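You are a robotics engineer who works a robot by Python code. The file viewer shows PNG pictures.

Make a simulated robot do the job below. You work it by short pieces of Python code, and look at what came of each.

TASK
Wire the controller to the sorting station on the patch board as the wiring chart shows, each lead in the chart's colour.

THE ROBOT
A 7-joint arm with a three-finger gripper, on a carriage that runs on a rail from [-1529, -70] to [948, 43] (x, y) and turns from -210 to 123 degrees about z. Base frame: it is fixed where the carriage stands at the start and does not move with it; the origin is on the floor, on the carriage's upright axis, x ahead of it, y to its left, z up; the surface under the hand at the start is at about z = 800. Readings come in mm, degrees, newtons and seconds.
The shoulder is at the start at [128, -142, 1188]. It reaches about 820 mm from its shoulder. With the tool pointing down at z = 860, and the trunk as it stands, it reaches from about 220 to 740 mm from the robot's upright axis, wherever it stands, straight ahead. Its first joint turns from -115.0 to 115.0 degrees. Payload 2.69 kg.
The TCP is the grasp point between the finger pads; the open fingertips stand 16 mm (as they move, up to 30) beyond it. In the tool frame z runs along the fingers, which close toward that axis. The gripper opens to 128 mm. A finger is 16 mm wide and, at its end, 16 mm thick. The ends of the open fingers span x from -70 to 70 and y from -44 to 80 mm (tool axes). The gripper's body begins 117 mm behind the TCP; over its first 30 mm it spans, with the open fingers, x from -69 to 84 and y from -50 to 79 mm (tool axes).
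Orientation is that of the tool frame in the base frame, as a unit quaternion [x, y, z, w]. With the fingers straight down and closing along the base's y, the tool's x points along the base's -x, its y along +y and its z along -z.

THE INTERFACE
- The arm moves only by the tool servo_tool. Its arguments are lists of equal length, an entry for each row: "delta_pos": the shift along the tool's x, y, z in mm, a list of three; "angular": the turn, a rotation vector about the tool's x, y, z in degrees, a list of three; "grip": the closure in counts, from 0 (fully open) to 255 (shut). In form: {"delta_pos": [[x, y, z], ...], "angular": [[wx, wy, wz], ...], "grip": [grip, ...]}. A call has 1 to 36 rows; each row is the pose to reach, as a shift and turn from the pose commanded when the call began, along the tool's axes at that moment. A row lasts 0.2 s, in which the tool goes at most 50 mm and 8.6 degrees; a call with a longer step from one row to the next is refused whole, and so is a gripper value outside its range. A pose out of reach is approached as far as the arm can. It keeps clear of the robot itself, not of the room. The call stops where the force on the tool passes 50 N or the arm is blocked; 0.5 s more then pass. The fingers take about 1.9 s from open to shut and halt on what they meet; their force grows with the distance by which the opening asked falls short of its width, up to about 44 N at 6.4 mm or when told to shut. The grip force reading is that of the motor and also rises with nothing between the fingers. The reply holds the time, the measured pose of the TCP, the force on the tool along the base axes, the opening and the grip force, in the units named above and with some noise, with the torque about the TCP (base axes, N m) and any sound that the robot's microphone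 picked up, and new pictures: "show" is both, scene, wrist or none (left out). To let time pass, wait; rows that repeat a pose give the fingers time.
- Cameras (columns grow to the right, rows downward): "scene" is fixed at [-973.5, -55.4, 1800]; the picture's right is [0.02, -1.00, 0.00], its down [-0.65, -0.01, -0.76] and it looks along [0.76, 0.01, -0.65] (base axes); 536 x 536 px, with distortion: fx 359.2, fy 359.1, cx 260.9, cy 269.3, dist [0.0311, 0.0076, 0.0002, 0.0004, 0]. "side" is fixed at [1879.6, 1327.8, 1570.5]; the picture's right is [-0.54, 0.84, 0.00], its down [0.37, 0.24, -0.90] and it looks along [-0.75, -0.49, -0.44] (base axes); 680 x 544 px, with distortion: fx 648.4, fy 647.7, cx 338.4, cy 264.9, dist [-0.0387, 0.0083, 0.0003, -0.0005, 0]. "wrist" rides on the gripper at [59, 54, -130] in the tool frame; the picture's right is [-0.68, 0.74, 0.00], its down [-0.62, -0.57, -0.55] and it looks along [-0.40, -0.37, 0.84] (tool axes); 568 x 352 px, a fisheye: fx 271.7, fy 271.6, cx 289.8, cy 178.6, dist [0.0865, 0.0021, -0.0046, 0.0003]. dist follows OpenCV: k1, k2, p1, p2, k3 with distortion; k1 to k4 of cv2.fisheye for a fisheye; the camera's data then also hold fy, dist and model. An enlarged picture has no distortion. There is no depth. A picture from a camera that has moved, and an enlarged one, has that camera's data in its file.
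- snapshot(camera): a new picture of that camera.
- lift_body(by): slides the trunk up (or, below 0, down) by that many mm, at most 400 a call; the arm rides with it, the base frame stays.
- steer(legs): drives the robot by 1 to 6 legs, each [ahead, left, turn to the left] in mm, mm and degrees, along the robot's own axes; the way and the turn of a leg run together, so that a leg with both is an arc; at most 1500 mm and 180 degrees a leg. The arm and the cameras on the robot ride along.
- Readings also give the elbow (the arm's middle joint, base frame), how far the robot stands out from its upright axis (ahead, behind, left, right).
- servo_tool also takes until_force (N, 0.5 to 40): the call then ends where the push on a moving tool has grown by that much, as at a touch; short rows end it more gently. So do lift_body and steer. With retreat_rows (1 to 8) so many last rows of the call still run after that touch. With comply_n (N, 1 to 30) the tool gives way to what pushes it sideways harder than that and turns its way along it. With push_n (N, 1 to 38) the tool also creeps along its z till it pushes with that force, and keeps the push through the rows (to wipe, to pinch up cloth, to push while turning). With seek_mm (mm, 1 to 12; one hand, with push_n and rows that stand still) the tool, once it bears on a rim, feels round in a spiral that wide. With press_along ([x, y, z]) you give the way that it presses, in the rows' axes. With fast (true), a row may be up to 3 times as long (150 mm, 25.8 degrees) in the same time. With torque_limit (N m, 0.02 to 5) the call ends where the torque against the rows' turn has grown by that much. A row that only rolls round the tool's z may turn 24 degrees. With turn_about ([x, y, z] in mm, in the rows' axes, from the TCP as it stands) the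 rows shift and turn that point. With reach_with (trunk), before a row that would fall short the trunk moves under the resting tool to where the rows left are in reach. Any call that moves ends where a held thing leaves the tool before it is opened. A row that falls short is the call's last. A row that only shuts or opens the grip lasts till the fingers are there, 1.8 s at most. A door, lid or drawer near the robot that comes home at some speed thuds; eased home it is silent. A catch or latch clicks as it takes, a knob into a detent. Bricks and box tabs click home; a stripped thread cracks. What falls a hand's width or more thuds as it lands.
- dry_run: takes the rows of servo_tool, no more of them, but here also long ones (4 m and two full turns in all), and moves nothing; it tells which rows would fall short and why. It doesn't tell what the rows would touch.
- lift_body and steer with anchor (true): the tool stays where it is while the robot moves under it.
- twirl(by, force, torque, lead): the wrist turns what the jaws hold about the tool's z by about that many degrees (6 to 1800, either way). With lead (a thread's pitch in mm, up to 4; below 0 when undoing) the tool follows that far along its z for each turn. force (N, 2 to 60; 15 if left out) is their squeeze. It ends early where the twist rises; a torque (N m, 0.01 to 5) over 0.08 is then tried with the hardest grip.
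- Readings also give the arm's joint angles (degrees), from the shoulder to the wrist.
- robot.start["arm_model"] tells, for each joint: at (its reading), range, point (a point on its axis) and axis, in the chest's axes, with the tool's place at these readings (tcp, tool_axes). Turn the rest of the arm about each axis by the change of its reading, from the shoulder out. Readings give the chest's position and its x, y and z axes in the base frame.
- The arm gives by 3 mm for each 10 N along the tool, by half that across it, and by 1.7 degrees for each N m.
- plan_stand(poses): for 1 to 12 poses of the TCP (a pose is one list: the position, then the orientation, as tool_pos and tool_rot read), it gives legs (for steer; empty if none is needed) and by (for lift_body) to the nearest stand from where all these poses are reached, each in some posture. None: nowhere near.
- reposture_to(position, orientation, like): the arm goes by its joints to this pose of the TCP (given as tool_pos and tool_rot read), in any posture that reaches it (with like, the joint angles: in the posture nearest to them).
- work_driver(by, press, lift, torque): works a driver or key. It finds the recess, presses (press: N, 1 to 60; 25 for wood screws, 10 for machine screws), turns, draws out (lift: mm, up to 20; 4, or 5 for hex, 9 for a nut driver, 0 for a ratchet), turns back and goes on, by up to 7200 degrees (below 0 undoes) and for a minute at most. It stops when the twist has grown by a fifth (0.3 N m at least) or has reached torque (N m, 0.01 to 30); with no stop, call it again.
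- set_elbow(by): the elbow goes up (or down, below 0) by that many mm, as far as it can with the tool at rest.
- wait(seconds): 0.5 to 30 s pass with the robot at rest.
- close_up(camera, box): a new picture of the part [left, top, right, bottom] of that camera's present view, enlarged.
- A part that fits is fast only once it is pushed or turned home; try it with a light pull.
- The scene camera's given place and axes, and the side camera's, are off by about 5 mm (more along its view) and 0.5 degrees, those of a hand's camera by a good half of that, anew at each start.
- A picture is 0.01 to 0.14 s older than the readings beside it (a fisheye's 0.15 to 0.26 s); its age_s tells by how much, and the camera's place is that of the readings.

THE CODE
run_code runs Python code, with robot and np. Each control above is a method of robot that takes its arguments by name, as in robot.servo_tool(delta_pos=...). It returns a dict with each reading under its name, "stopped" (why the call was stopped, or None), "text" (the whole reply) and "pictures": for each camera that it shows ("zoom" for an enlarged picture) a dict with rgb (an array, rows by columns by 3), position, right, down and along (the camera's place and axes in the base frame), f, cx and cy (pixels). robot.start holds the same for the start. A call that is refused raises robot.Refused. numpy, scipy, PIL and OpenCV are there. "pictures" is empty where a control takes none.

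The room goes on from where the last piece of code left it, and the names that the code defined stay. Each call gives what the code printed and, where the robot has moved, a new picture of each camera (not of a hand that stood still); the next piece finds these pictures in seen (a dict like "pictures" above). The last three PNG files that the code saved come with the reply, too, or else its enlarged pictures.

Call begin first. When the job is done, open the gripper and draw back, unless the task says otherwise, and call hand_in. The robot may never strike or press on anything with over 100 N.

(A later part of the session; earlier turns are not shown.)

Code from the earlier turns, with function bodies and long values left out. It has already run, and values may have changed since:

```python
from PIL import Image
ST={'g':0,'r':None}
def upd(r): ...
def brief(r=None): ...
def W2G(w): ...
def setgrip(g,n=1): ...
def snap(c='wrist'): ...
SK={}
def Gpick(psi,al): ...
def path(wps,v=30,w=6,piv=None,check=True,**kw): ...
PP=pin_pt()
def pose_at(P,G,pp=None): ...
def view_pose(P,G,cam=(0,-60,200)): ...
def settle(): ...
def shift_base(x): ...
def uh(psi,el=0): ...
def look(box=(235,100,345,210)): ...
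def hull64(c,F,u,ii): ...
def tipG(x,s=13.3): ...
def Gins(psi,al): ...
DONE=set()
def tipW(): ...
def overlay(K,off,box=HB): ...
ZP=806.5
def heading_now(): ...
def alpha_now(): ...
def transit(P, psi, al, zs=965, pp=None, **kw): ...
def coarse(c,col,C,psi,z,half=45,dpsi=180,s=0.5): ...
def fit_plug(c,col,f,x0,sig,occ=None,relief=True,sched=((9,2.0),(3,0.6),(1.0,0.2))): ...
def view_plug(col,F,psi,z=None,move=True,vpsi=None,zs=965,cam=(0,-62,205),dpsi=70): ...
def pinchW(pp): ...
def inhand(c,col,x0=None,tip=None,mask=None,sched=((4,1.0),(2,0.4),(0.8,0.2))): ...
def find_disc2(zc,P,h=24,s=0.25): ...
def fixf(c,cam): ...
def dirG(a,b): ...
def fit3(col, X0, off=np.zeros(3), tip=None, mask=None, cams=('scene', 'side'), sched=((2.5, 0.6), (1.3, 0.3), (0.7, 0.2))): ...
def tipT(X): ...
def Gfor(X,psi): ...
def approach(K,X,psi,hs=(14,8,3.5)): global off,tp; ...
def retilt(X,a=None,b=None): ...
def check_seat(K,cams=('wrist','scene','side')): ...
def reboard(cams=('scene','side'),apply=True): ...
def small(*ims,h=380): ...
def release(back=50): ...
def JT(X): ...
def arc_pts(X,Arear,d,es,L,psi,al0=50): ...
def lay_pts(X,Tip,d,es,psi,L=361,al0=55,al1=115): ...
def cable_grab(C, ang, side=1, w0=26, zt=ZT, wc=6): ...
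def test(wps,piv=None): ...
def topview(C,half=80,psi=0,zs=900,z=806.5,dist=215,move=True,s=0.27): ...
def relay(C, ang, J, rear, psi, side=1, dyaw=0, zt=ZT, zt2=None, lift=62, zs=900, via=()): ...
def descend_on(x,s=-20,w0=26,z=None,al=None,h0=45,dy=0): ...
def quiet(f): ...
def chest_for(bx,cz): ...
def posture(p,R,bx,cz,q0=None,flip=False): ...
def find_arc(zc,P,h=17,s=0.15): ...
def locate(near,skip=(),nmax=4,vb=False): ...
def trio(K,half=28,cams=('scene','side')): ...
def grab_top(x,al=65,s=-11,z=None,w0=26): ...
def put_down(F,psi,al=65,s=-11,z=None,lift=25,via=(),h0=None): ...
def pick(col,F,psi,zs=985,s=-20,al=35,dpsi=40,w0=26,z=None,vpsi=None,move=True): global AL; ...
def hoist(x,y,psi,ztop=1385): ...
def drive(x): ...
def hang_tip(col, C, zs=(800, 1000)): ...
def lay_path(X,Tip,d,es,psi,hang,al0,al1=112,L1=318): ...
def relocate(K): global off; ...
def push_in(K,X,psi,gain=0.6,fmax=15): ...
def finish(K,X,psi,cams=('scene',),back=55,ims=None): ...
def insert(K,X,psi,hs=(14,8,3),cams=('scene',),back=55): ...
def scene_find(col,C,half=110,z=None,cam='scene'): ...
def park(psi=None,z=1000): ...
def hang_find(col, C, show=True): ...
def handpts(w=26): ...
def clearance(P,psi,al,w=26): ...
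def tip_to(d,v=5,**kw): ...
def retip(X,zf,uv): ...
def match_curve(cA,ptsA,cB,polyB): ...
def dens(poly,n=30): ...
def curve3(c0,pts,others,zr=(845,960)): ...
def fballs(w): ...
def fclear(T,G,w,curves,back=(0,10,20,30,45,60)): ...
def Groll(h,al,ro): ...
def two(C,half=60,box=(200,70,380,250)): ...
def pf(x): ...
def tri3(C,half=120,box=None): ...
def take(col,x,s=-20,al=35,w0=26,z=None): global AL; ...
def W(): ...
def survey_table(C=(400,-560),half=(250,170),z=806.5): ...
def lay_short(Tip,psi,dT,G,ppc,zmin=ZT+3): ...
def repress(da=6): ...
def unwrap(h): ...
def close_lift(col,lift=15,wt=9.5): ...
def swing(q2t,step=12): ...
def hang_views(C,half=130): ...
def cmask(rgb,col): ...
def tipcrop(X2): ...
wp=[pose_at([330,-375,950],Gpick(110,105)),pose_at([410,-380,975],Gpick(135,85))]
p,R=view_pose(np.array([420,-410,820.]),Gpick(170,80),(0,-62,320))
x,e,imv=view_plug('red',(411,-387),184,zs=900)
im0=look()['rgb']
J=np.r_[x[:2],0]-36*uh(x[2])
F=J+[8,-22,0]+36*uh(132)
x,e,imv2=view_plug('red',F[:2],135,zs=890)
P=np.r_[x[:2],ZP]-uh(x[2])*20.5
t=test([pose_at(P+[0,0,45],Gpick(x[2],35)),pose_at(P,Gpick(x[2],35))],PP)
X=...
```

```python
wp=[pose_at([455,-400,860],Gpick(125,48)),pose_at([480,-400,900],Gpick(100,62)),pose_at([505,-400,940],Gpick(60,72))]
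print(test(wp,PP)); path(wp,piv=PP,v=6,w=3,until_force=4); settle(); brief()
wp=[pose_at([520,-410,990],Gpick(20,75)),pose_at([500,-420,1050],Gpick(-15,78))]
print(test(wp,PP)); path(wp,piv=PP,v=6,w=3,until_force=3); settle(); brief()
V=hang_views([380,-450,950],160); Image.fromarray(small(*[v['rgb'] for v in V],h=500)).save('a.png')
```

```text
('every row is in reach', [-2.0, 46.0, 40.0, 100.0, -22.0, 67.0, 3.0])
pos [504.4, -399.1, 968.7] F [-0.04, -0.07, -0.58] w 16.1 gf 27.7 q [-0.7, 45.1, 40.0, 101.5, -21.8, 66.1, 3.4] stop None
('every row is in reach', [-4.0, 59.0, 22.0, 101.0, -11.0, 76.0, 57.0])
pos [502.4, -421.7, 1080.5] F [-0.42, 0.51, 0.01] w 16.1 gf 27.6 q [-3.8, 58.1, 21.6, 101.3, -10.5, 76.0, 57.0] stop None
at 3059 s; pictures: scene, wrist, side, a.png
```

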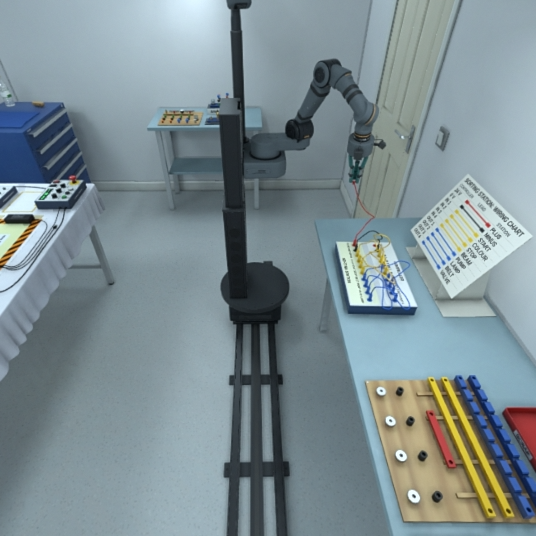

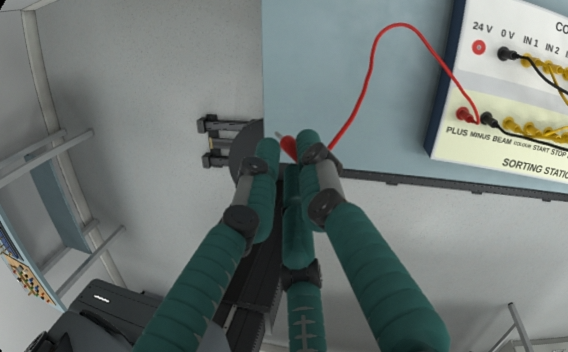

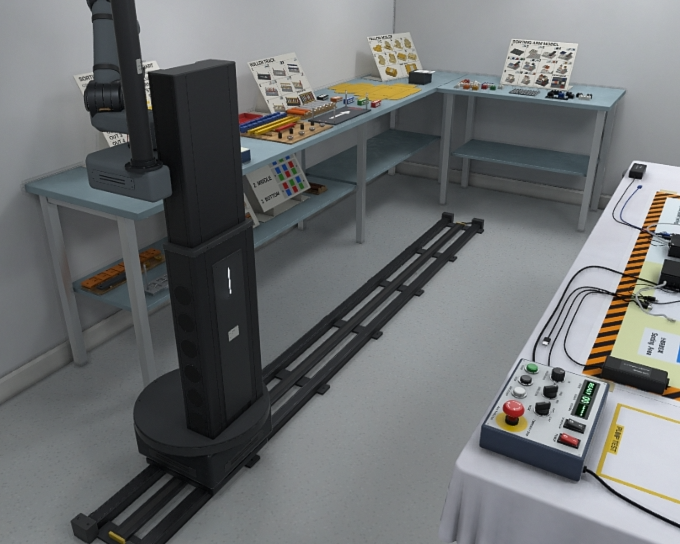

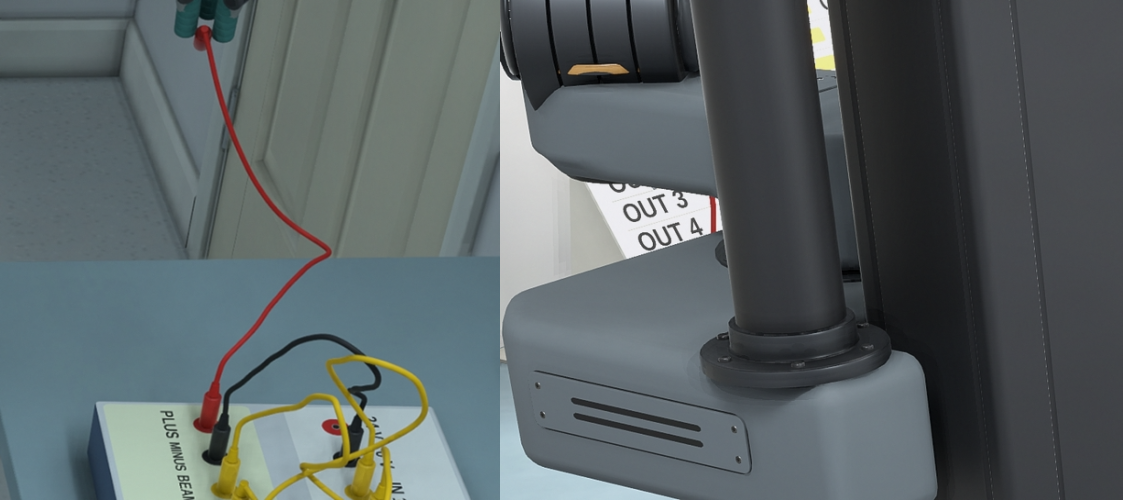

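```python
UB=-150
wp=[pose_at([470,-380,1100],Gpick(-35,72)),pose_at([425,-345,1135],Gpick(-50,66))]
print(test(wp,PP)); path(wp,piv=PP,v=5,w=3,until_force=1.5); settle(); brief()
print(np.linalg.norm(pinchW(JT(X))-SK['PLUS']-[0,0,36]))
V=hang_views([360,-410,1000],160); Image.fromarray(small(*[v['rgb'] for v in V],h=500)).save('a.png')
```

```text
('every row is in reach', [14.0, 67.0, 14.0, 97.0, -9.0, 98.0, 57.0])
pos [421.4, -340.4, 1164.7] F [0.19, 0.03, 0.38] w 15.5 gf 27.1 q [14.2, 66.4, 13.3, 97.1, -8.6, 98.0, 57.0] stop None
292.2901123433851
at 3067 s; pictures: scene, wrist, side, a.png
```

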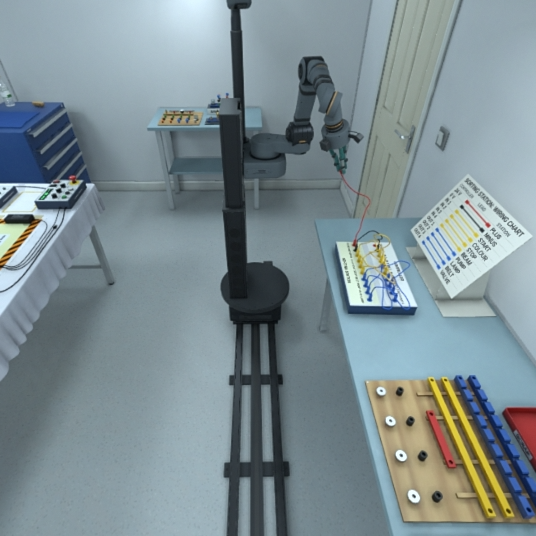

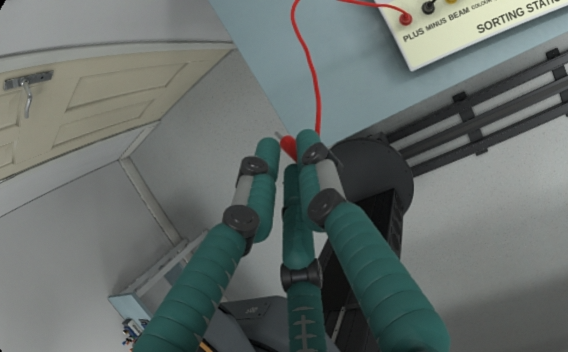

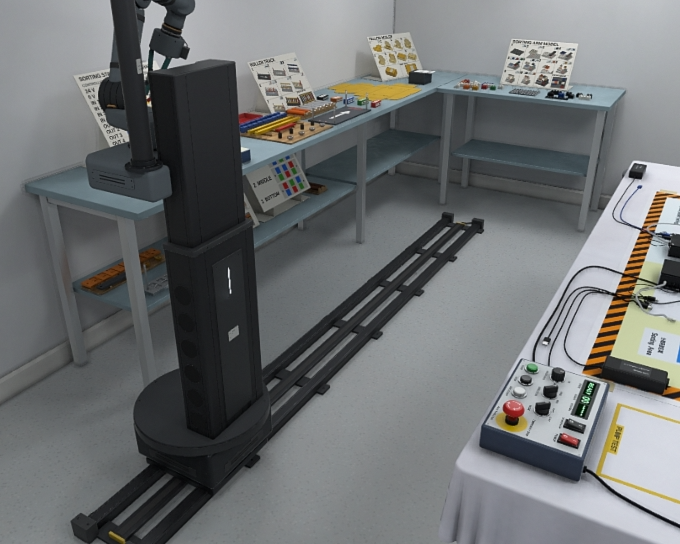

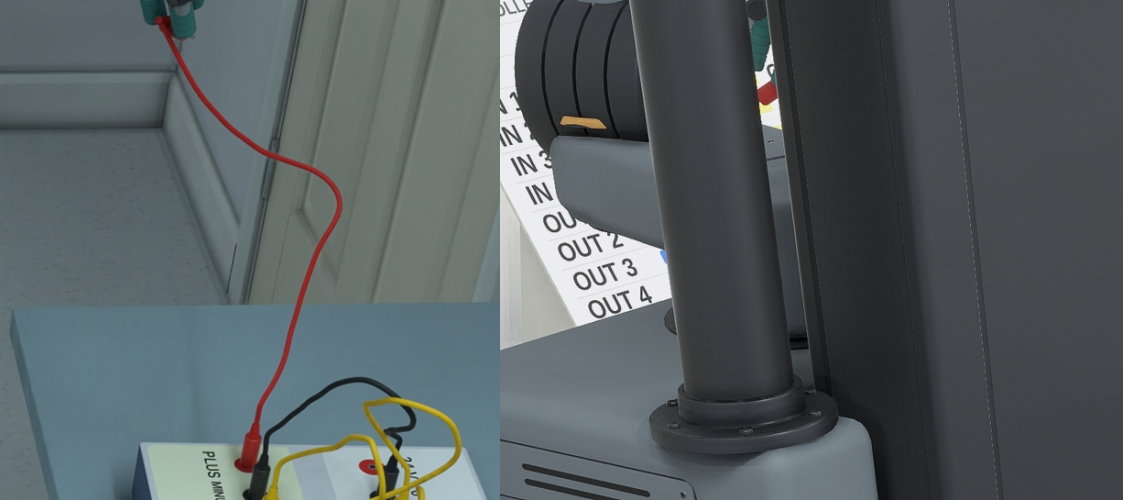

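```python
K='24V'; PSI=-22
wp=[pose_at([490,-410,1090],Gpick(-25,72)),pose_at([535,-500,1020],Gpick(-20,80)),pose_at([500,-580,990],Gpick(-25,92))]
print(test(wp,PP)); path(wp,piv=PP,v=6,w=3,until_force=2); settle(); brief()
upd(robot.lift_body(by=1126-ST['r']['chest position'][2],anchor=True)); shift_base(500); brief()
V=hang_views([390,-500,930],160); Image.fromarray(small(*[v['rgb'] for v in V],h=500)).save('a.png')
```

```text
('every row is in reach', [-7.0, 37.0, 47.0, 70.0, -23.0, 75.0, 97.0])
pos [507.3, -583.5, 1018.0] F [0.17, 0.03, -0.62] w 15.5 gf 27.2 q [-6.5, 37.2, 46.4, 70.3, -23.3, 74.3, 97.6] stop None
base [504.8, 23.1, -86.4] None
pos [515.8, -583.3, 1019.5] F [-0.5, 0.6, -0.3] w 15.5 gf 27.6 q [-24.6, 35.8, 32.8, 78.3, -25.9, 82.1, 113.9] stop None
at 3088 s; pictures: scene, wrist, side, a.png
```

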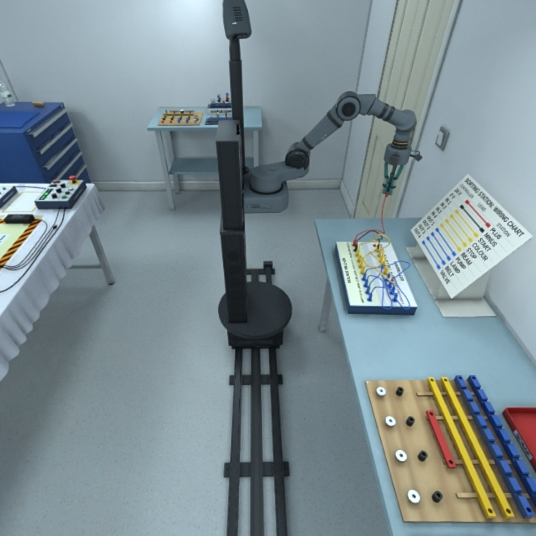

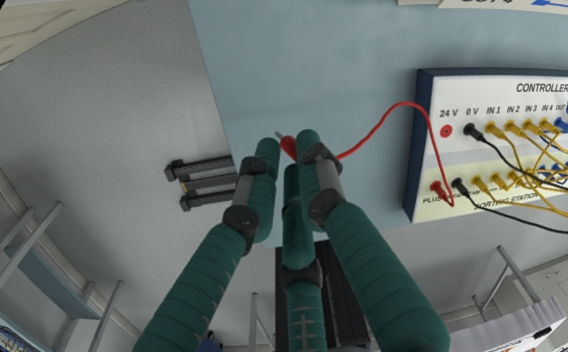

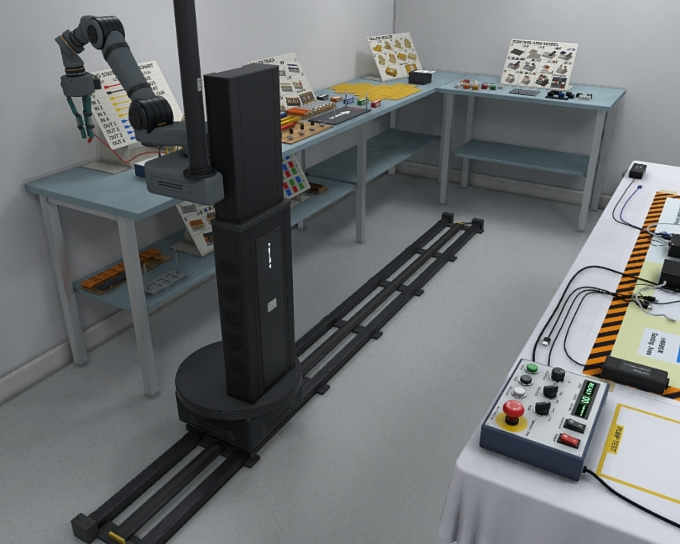

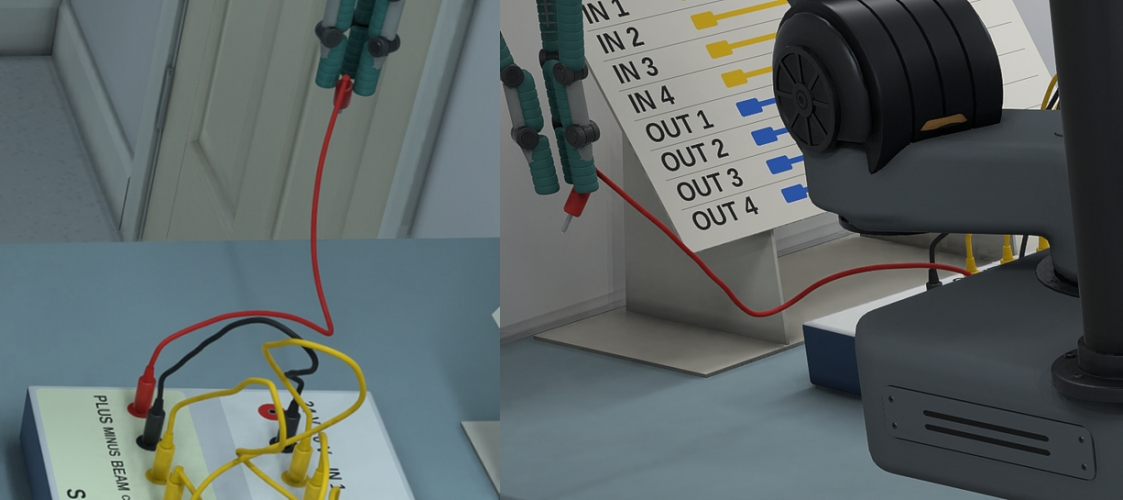

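```python
wp=[pose_at([470,-590,945],Gpick(-28,108)),pose_at([410,-580,915],Gpick(-30,118))]
print(test(wp,PP)); path(wp,piv=PP,v=6,w=3,until_force=3); settle(); brief()
V=hang_views([340,-510,900],120); Image.fromarray(small(*[v['rgb'] for v in V],h=500)).save('a.png')
```

```text
('every row is in reach', [-20.0, 27.0, 55.0, 64.0, -53.0, 91.0, 129.0])
pos [429.4, -590.8, 935.8] F [0.0, 0.06, -0.41] w 15.5 gf 27.6 q [-19.9, 26.9, 54.7, 64.0, -52.5, 90.8, 128.8] stop None
at 3094 s; pictures: scene, wrist, side, a.png
```

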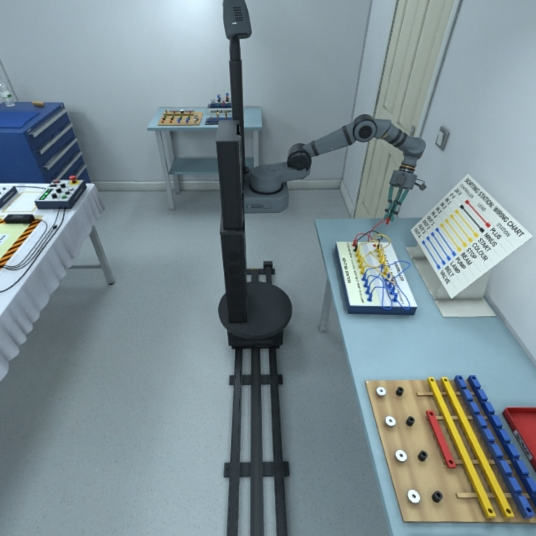

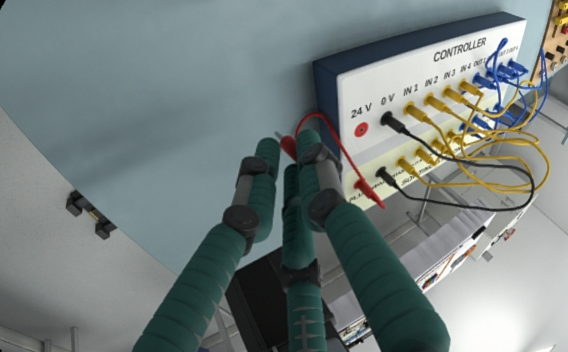

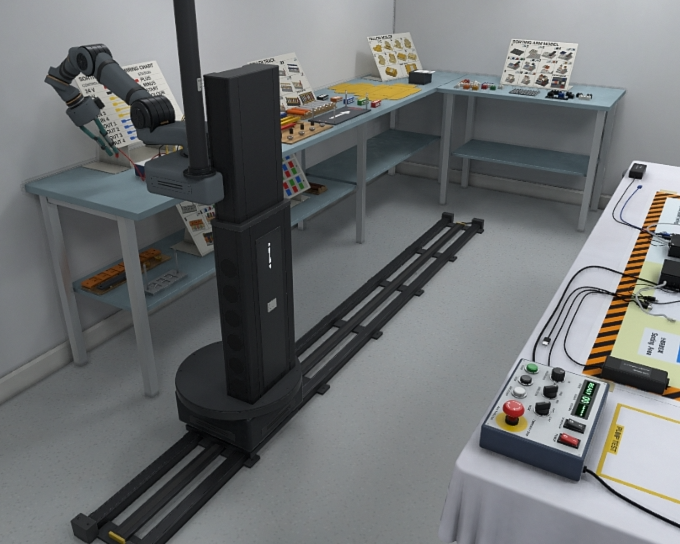

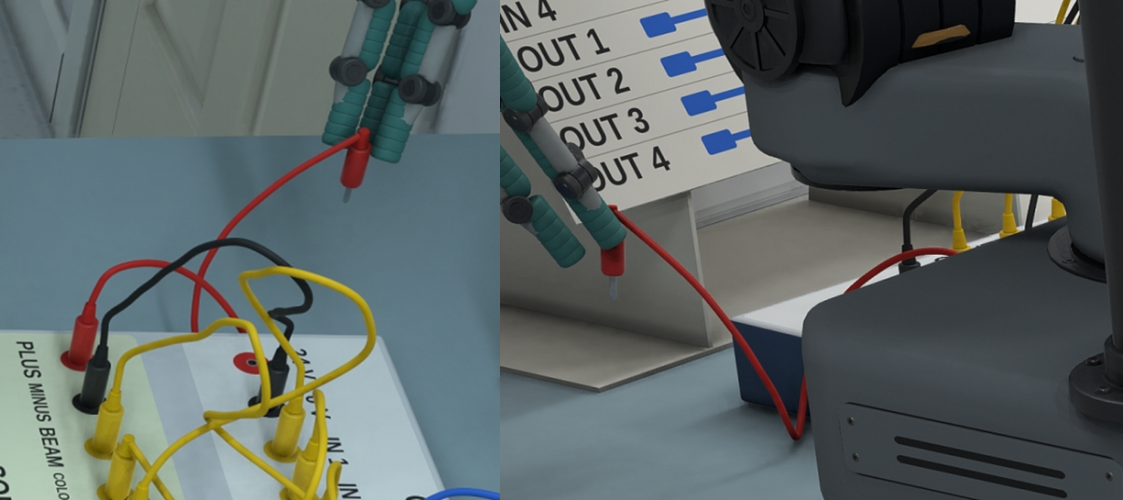

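```python
PSI=-66; tp=tipT(X); G=Gfor(X,PSI)
print(clearance(pose_at(SK[K]-[0,0,13],G,tp)[0]+pose_at(SK[K],G,tp)[1].apply(PP),PSI,125,16))
wp=[pose_at([380,-560,915],Gpick(-55,118)),pose_at(SK[K]+[30,-20,30],G,tp),pose_at(SK[K]+[12,-6,24],G,tp)]
print(test(wp+[pose_at(SK[K]-[0,0,20],G,tp)],PP)); path(wp,piv=PP,v=5,w=3,until_force=3); settle(); brief()
off,n=locate(K,vb=True)
X1,im=fit3('red',X,off); print(X,X1)
V=hang_views([330,-510,880],90); Image.fromarray(im).save('a.png'); Image.fromarray(small(*[v['rgb'] for v in V],h=450)).save('b.png')
```

```text
{'board': 3.6, 'plug': (11.8, '0V'), 'chart': 37.2}
('every row is in reach', [-1.0, 20.0, 72.0, 44.0, -59.0, 113.0, 138.0])
pos [330.8, -540.4, 927.7] F [0.18, -0.02, -0.55] w 15.5 gf 27.1 q [-0.1, 17.5, 67.3, 43.3, -62.9, 121.1, 133.2] stop None
loc [('24V', 1, np.float64(9.57)), ('0V', 0.9, np.float64(9.51)), ('IN1', 0.9, np.float64(9.58)), ('PLUS', 0.5, np.float64(9.52))] [ 0.85 -0.95 -0.82] res 0.05
fit3 [ 0.29  4.16 45.79 34.57  2.14] [142, 43, 89] [0.19, 0.18, 0.2]
[ 0.    4.35 45.74 35.71  0.  ] [ 0.29  4.16 45.79 34.57  2.14]
at 3101 s; pictures: scene, wrist, side, a.png, b.png
```

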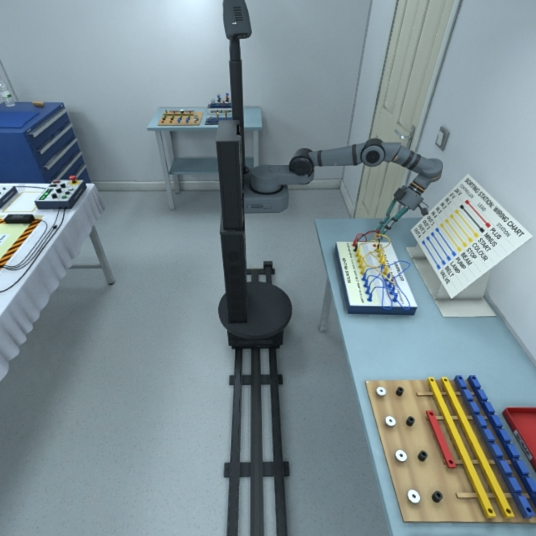

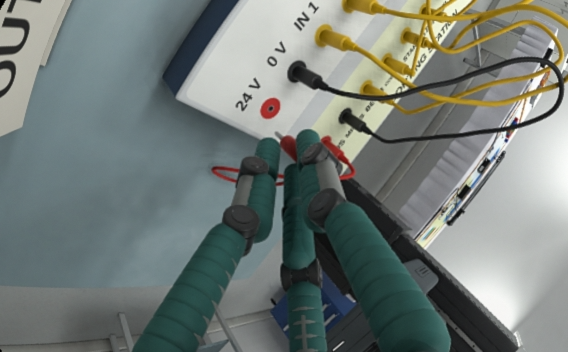

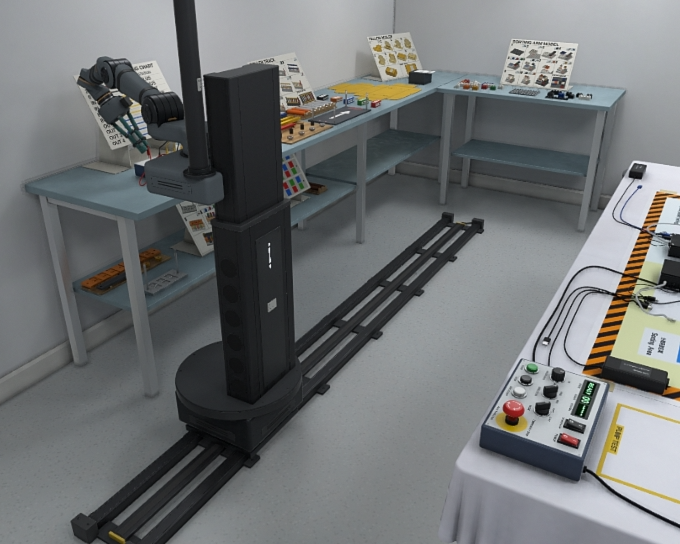

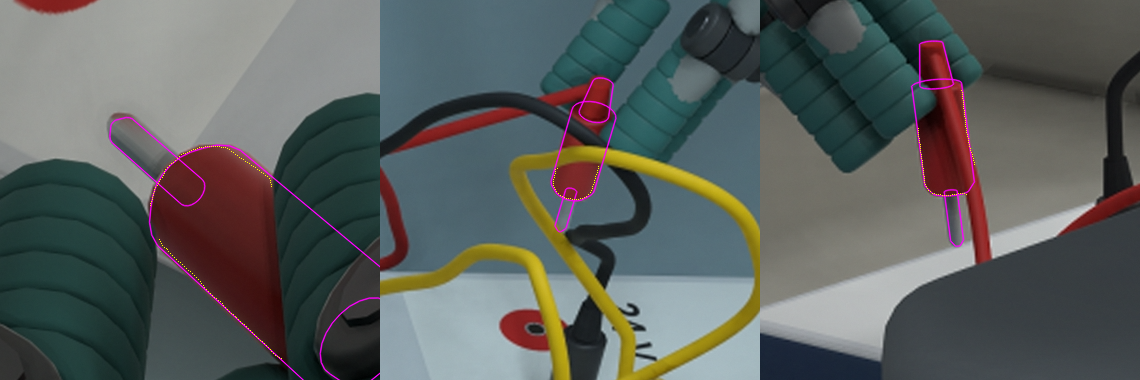

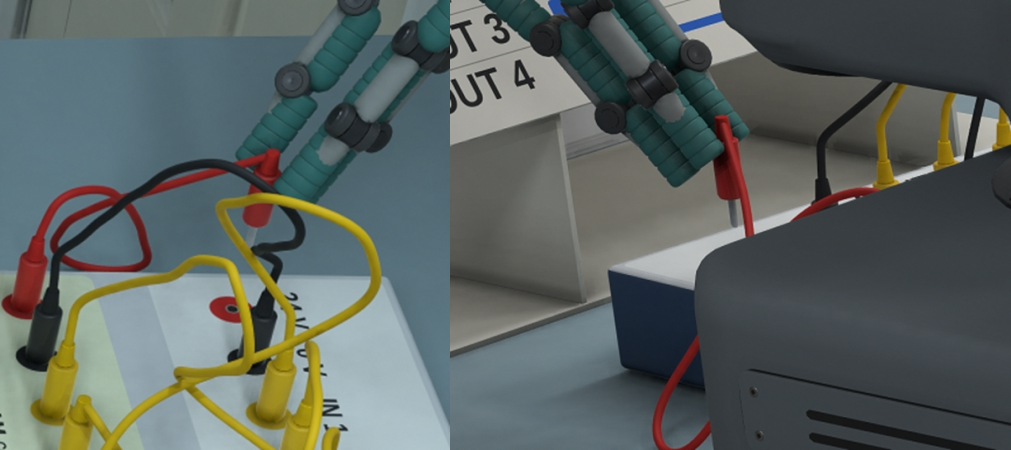

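```python
X=0.6*X1+0.4*X; tp=tipT(X); G=Gfor(X,PSI)
path([pose_at(SK[K]+off+[0,0,19],G,tp)],v=4,w=2,piv=PP,until_force=4); settle()
off,n=locate(K); X2,im=fit3('red',X,off)
Image.fromarray(im).save('a.png'); Image.fromarray(tipcrop(X2)).save('b.png')
```

```text
fit3 [ 0.43  4.21 46.   34.44  2.5 ] [145, 30, 96] [0.21, 0.4, 0.18]
model tip [160.35 189.73] origin 110 139
at 3103 s; pictures: scene, wrist, side, a.png, b.png
```

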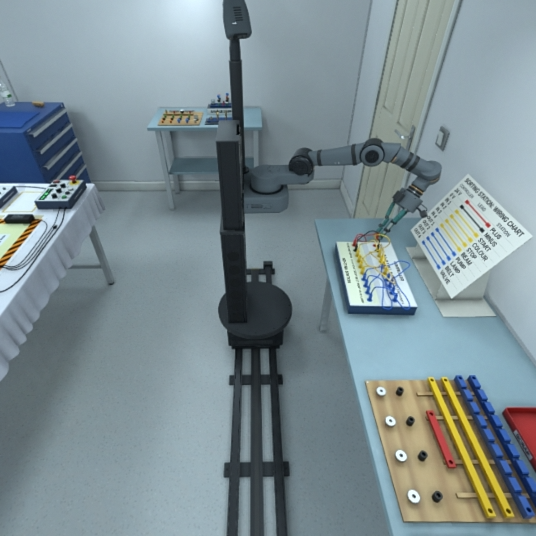

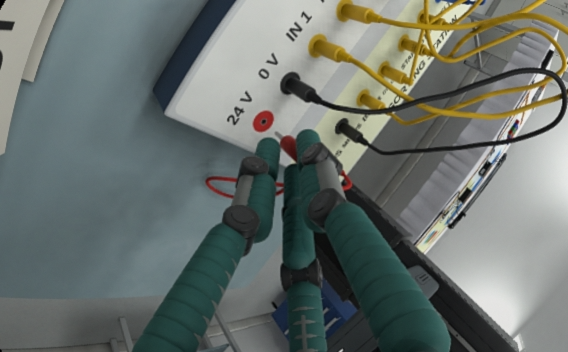

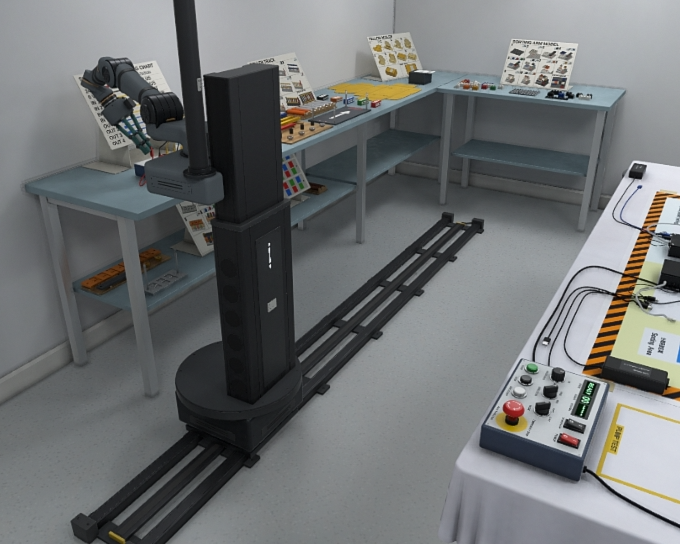

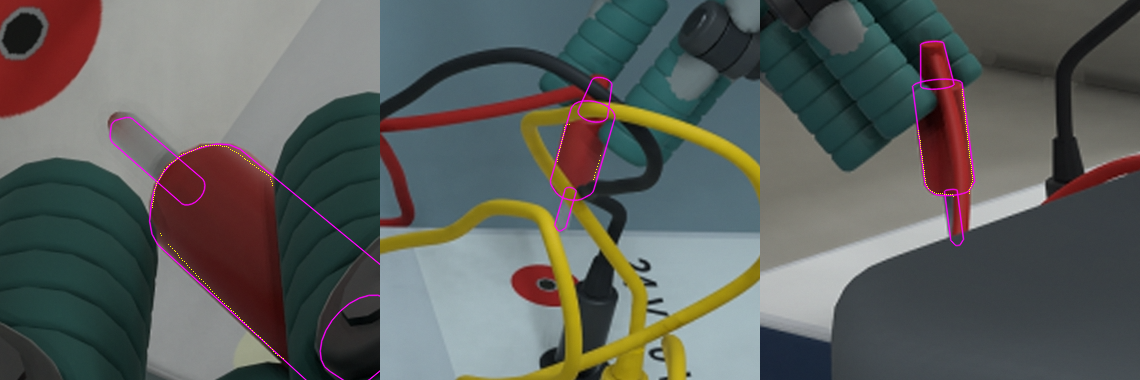

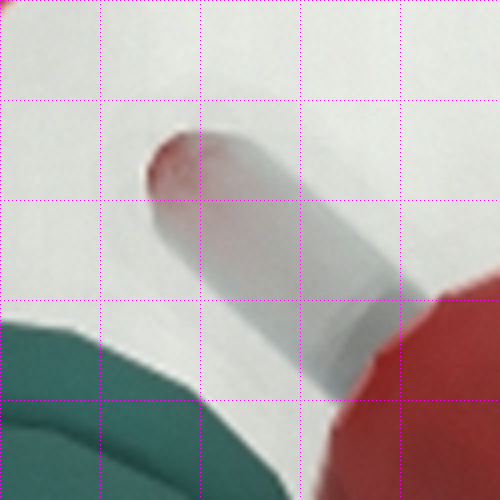

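```python
X3,im=fit3('red',X,off,tip=np.array([160.2,184.5])); X=0.8*X3+0.2*X
approach(K,X,PSI,hs=(12,7,2.5))
Image.fromarray(np.vstack([im,trio(K)])).save('a.png')
```

```text
fit3 [ 0.09  4.25 45.78 35.23  1.09] [148, 26, 96] [0.22, 0.34, 0.2]
h 12 [ 1.13 -1.24 11.75] 4 [0.17, 0.28, -0.25]
h 7 [-0.19  0.42  7.04] 4 [-0.27, 0.02, -0.05]
h 2.5 [1.16 0.12 2.8 ] 4 [-0.17, 0.31, -0.14]
at 3106 s; pictures: scene, wrist, side, a.png
```

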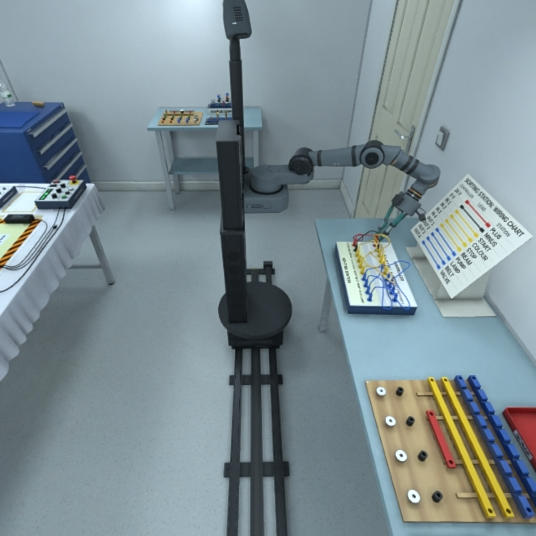

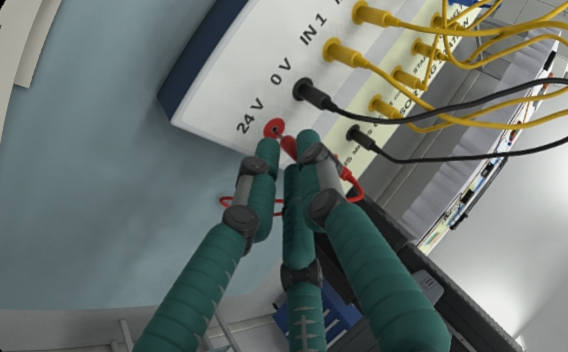

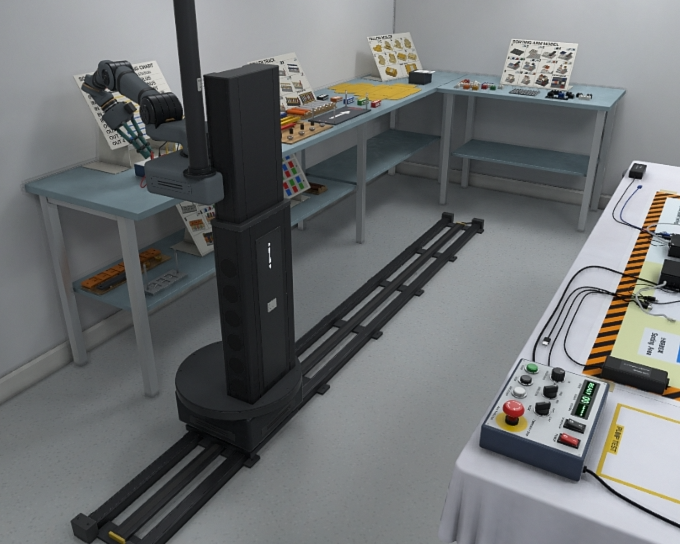

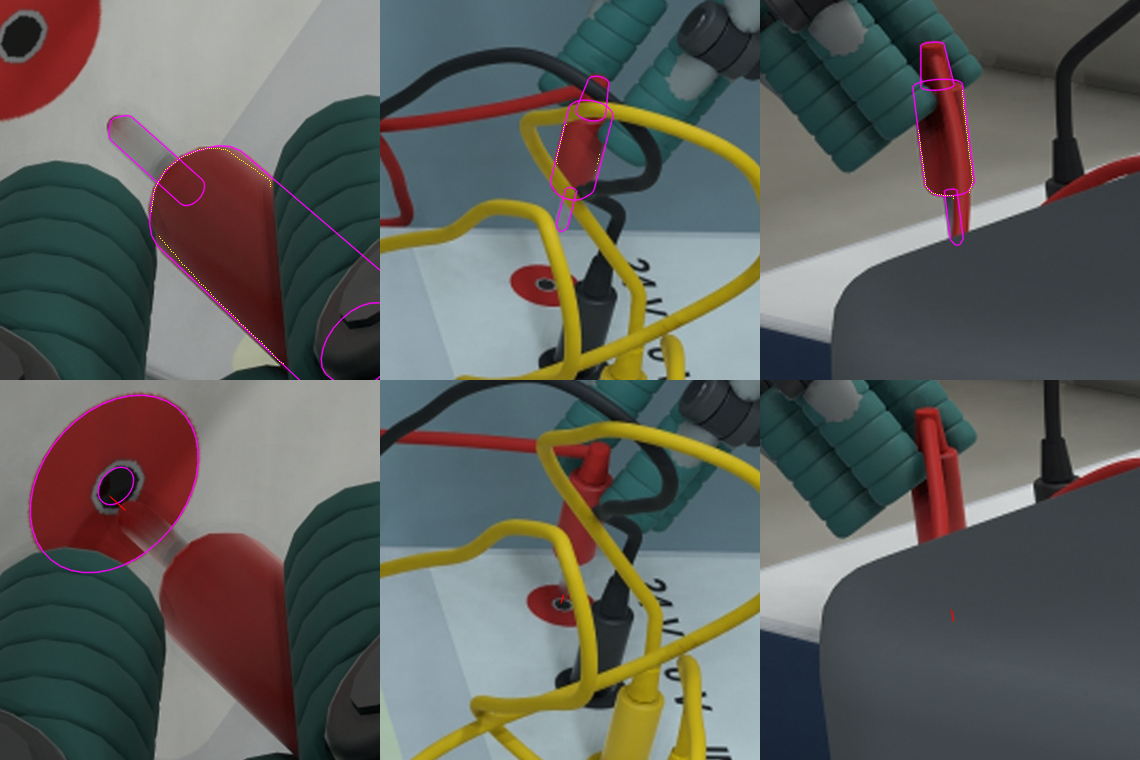

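```python
ok=push_in(K,X,PSI); print(ok); brief()
Image.fromarray(trio(K)).save('a.png')
```

```text
entry [-0.61  1.45 -3.93] [0.35, -1.6, 2.99]
push [ -0.39   0.81 -13.39] 4 stopped True [-0.56, 0.86, 3.44] 16.1
True
pos [318.2, -535.5, 889.5] F [-0.56, 0.86, 3.44] w 16.1 gf 28.4 q [-3.2, 22.6, 70.8, 45.3, -59.2, 111.9, 139.1] stop None
at 3113 s; pictures: scene, wrist, side, a.png
```

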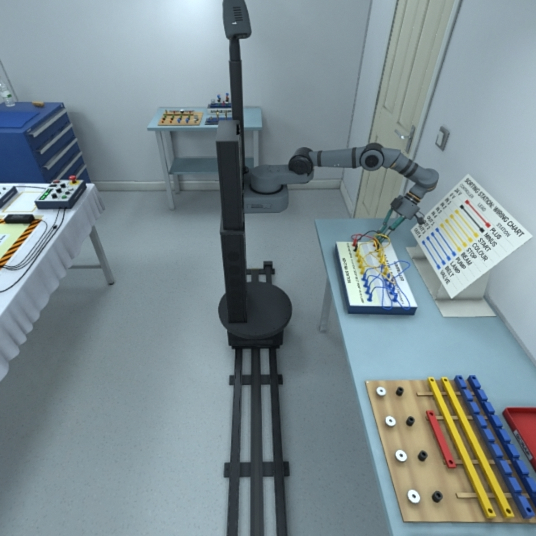

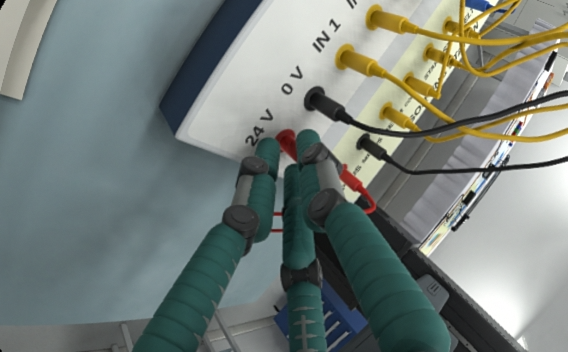

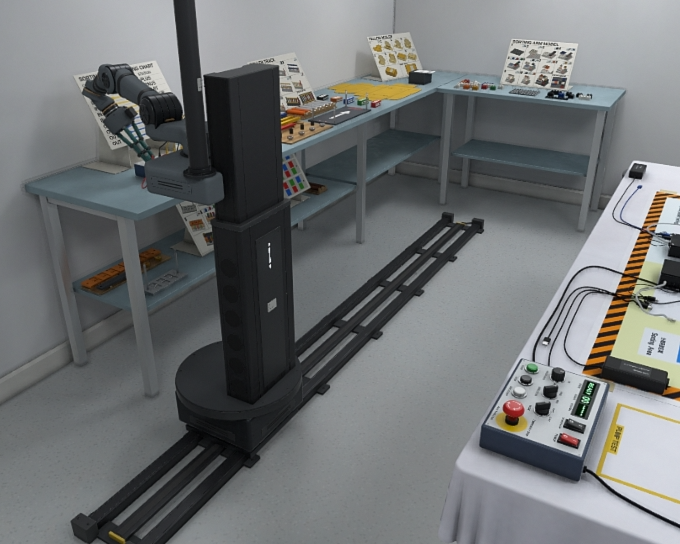

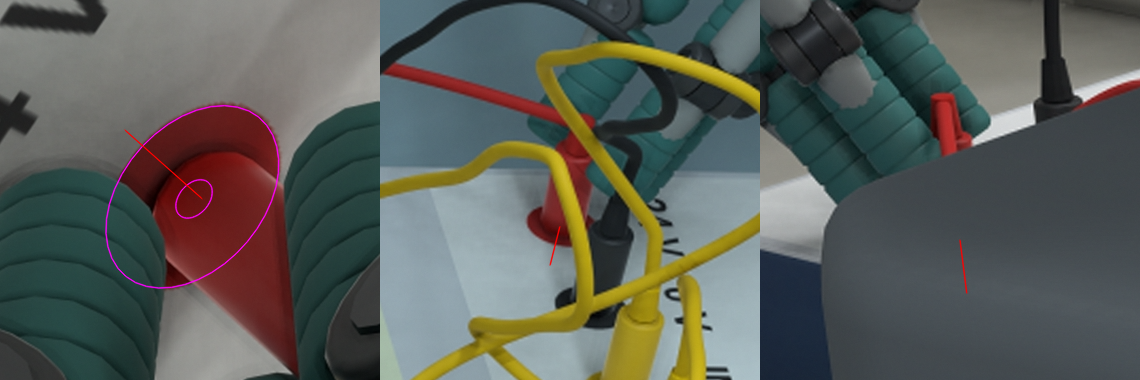

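```python
repress(4)
release(40); DONE.add(K)
Image.fromarray(check_seat(K)).save('a.png'); brief()
path([pose_at([365,-560,960],Gpick(-60,110)),pose_at([430,-540,1010],Gpick(-45,90))],piv=PP,v=12,w=4); settle(); brief(); print(len(DONE))
```

```text
pos [318.5, -533.8, 890.4] F [0.24, -0.51, 0.63] w 16.1 gf 28.9 q [-8.4, 30.6, 66.8, 51.2, -53.9, 103.5, 141.3] stop None
pinch before [ 0.19  0.6  21.44] after [-0.13  0.21 21.13] True
pos [318.0, -533.6, 891.0] F [0.58, 0.73, 3.29] w 15.6 gf 28.3 q [-8.0, 30.1, 67.0, 50.8, -54.1, 103.9, 141.2] stop None
pos [325.7, -551.4, 933.1] F [-0.03, -0.05, 0.31] w 26.6 gf 0.0 q [-1.1, 19.8, 65.4, 43.8, -59.4, 116.9, 134.4] stop None
pos [436.3, -546.4, 1040.9] F [0.4, -0.22, 0.03] w 26.6 gf 0.0 q [-25.5, 51.2, 28.1, 80.8, -23.9, 83.8, 118.8] stop None
20
at 3127 s; pictures: scene, wrist, side, a.png
```

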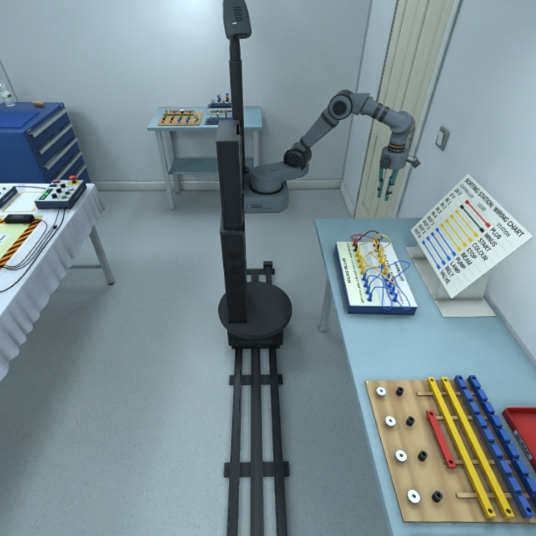

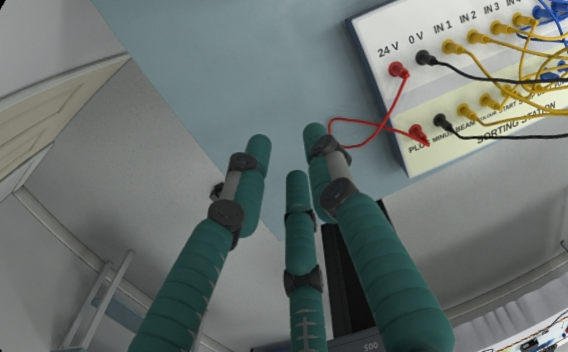

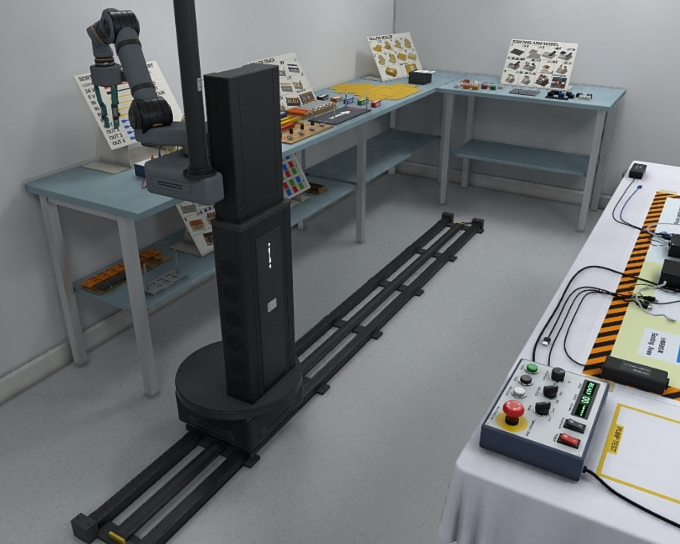

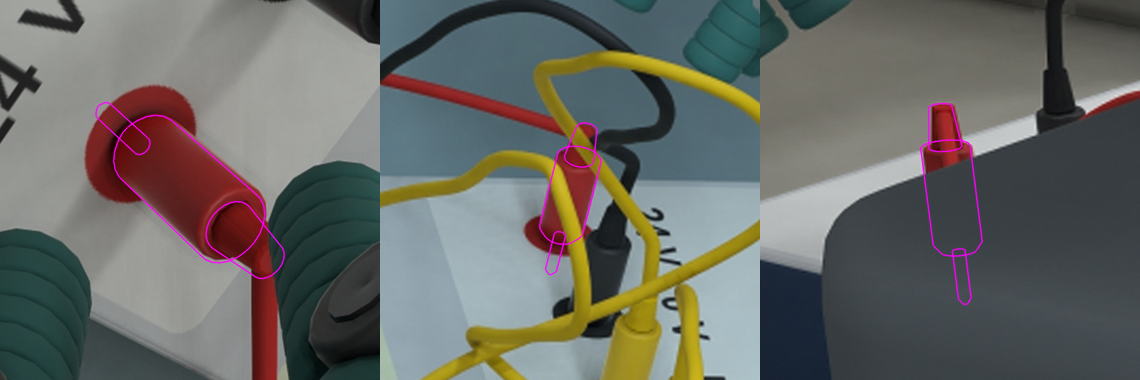

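```python
upd(robot.lift_body(by=90,until_force=5)); shift_base(760)
wp=[pose_at([440,-400,1100],Gpick(-55,75)),pose_at([380,-300,1010],Gpick(-70,62))]
print(test(wp,PP)); path(wp,piv=PP,v=12,w=4); setgrip(W2G(70),3); settle(); brief()
print(ST['r']['chest position'], ST['r']['elbow'] if 'elbow' in ST['r'] else list(ST['r'].keys()))
Image.fromarray(snap()['rgb']).save('a.png')
```

```text
base [762.6, 34.7, -86.2] None
('every row is in reach', [10.0, 85.0, 41.0, 90.0, 8.0, 75.0, 61.0])
pos [378.6, -295.4, 1039.9] F [-0.1, -0.03, -0.13] w 70.0 gf 0.0 q [10.8, 84.1, 40.0, 91.5, 8.7, 73.8, 61.3] stop None
[759.5, 33.7, 1218.4] [531.3, -176.7, 1415.4]
at 3147 s; pictures: scene, wrist, side, a.png
```

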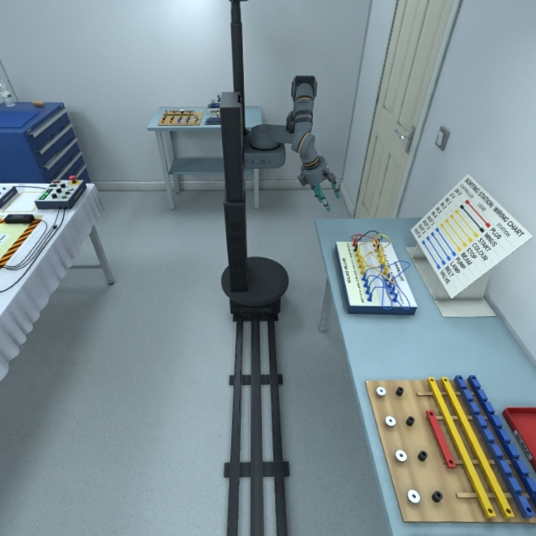

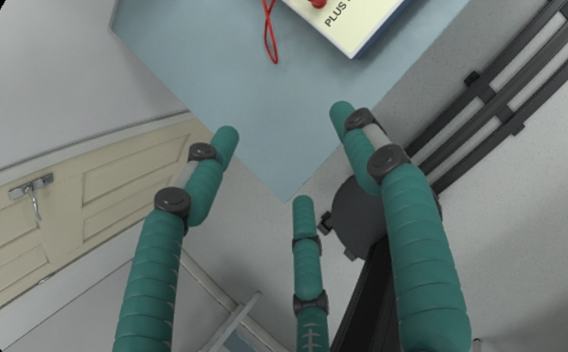

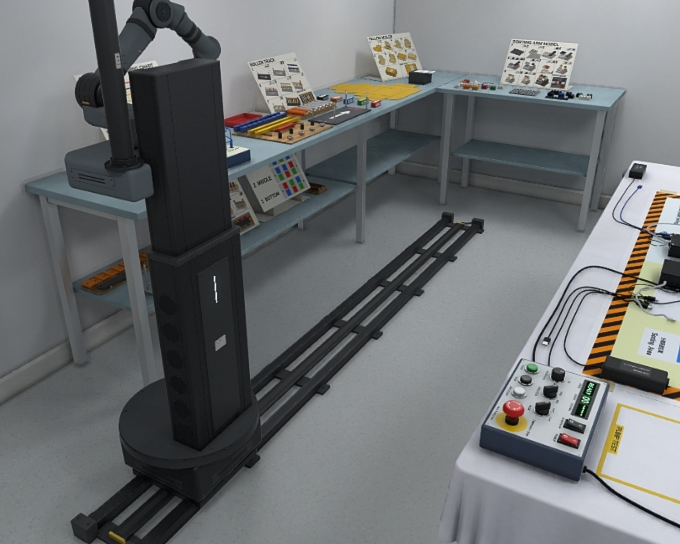

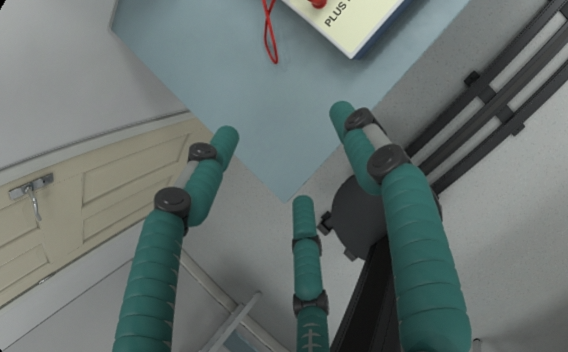

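```python
for psi,al in ((-90,35),(-100,30),(-75,35),(-100,45),(-60,35)):
    p,R=view_pose(np.array([290,-465,865.]),Gpick(psi,al),(0,-70,300)); cam=p+R.apply([59,54,-130]); P=p+R.apply(PP)
    print(psi,al,P.round(),cam.round(),test([(p,R)],PP))
Image.fromarray(imv[::8,::8]).save('a.png')
```

```text
-90 35 [ 271. -359.  936.] [ 195. -247. 1054.] ('every row is in reach', [23.0, 79.0, 69.0, 75.0, 40.0, 79.0, 47.0])
-100 30 [ 290. -352.  927.] [ 237. -219. 1034.] ('every row is in reach', [13.0, 93.0, 70.0, 85.0, 53.0, 76.0, 37.0])
-75 35 [ 244. -368.  936.] [ 141. -279. 1054.] ('every row is in reach', [43.0, 53.0, 77.0, 55.0, 25.0, 94.0, 48.0])
-100 45 [ 287. -371.  954.] [ 228. -269. 1089.] ('every row is in reach', [7.0, 89.0, 58.0, 85.0, 47.0, 61.0, 63.0])
-60 35 [ 220. -383.  936.] [  98. -324. 1054.] ("would fall short: row 6 (row 6: the arm can't take that pose from this posture; short by 9.0 mm and 1.0 degrees; the last pose is in reach with the trunk moved by -100.0 mm; with reach_with the robot ", [83.0, -1.0, 98.0, 7.0, 12.0, 117.0, 59.0])
at 3147 s; pictures: scene, wrist, side, a.png
```

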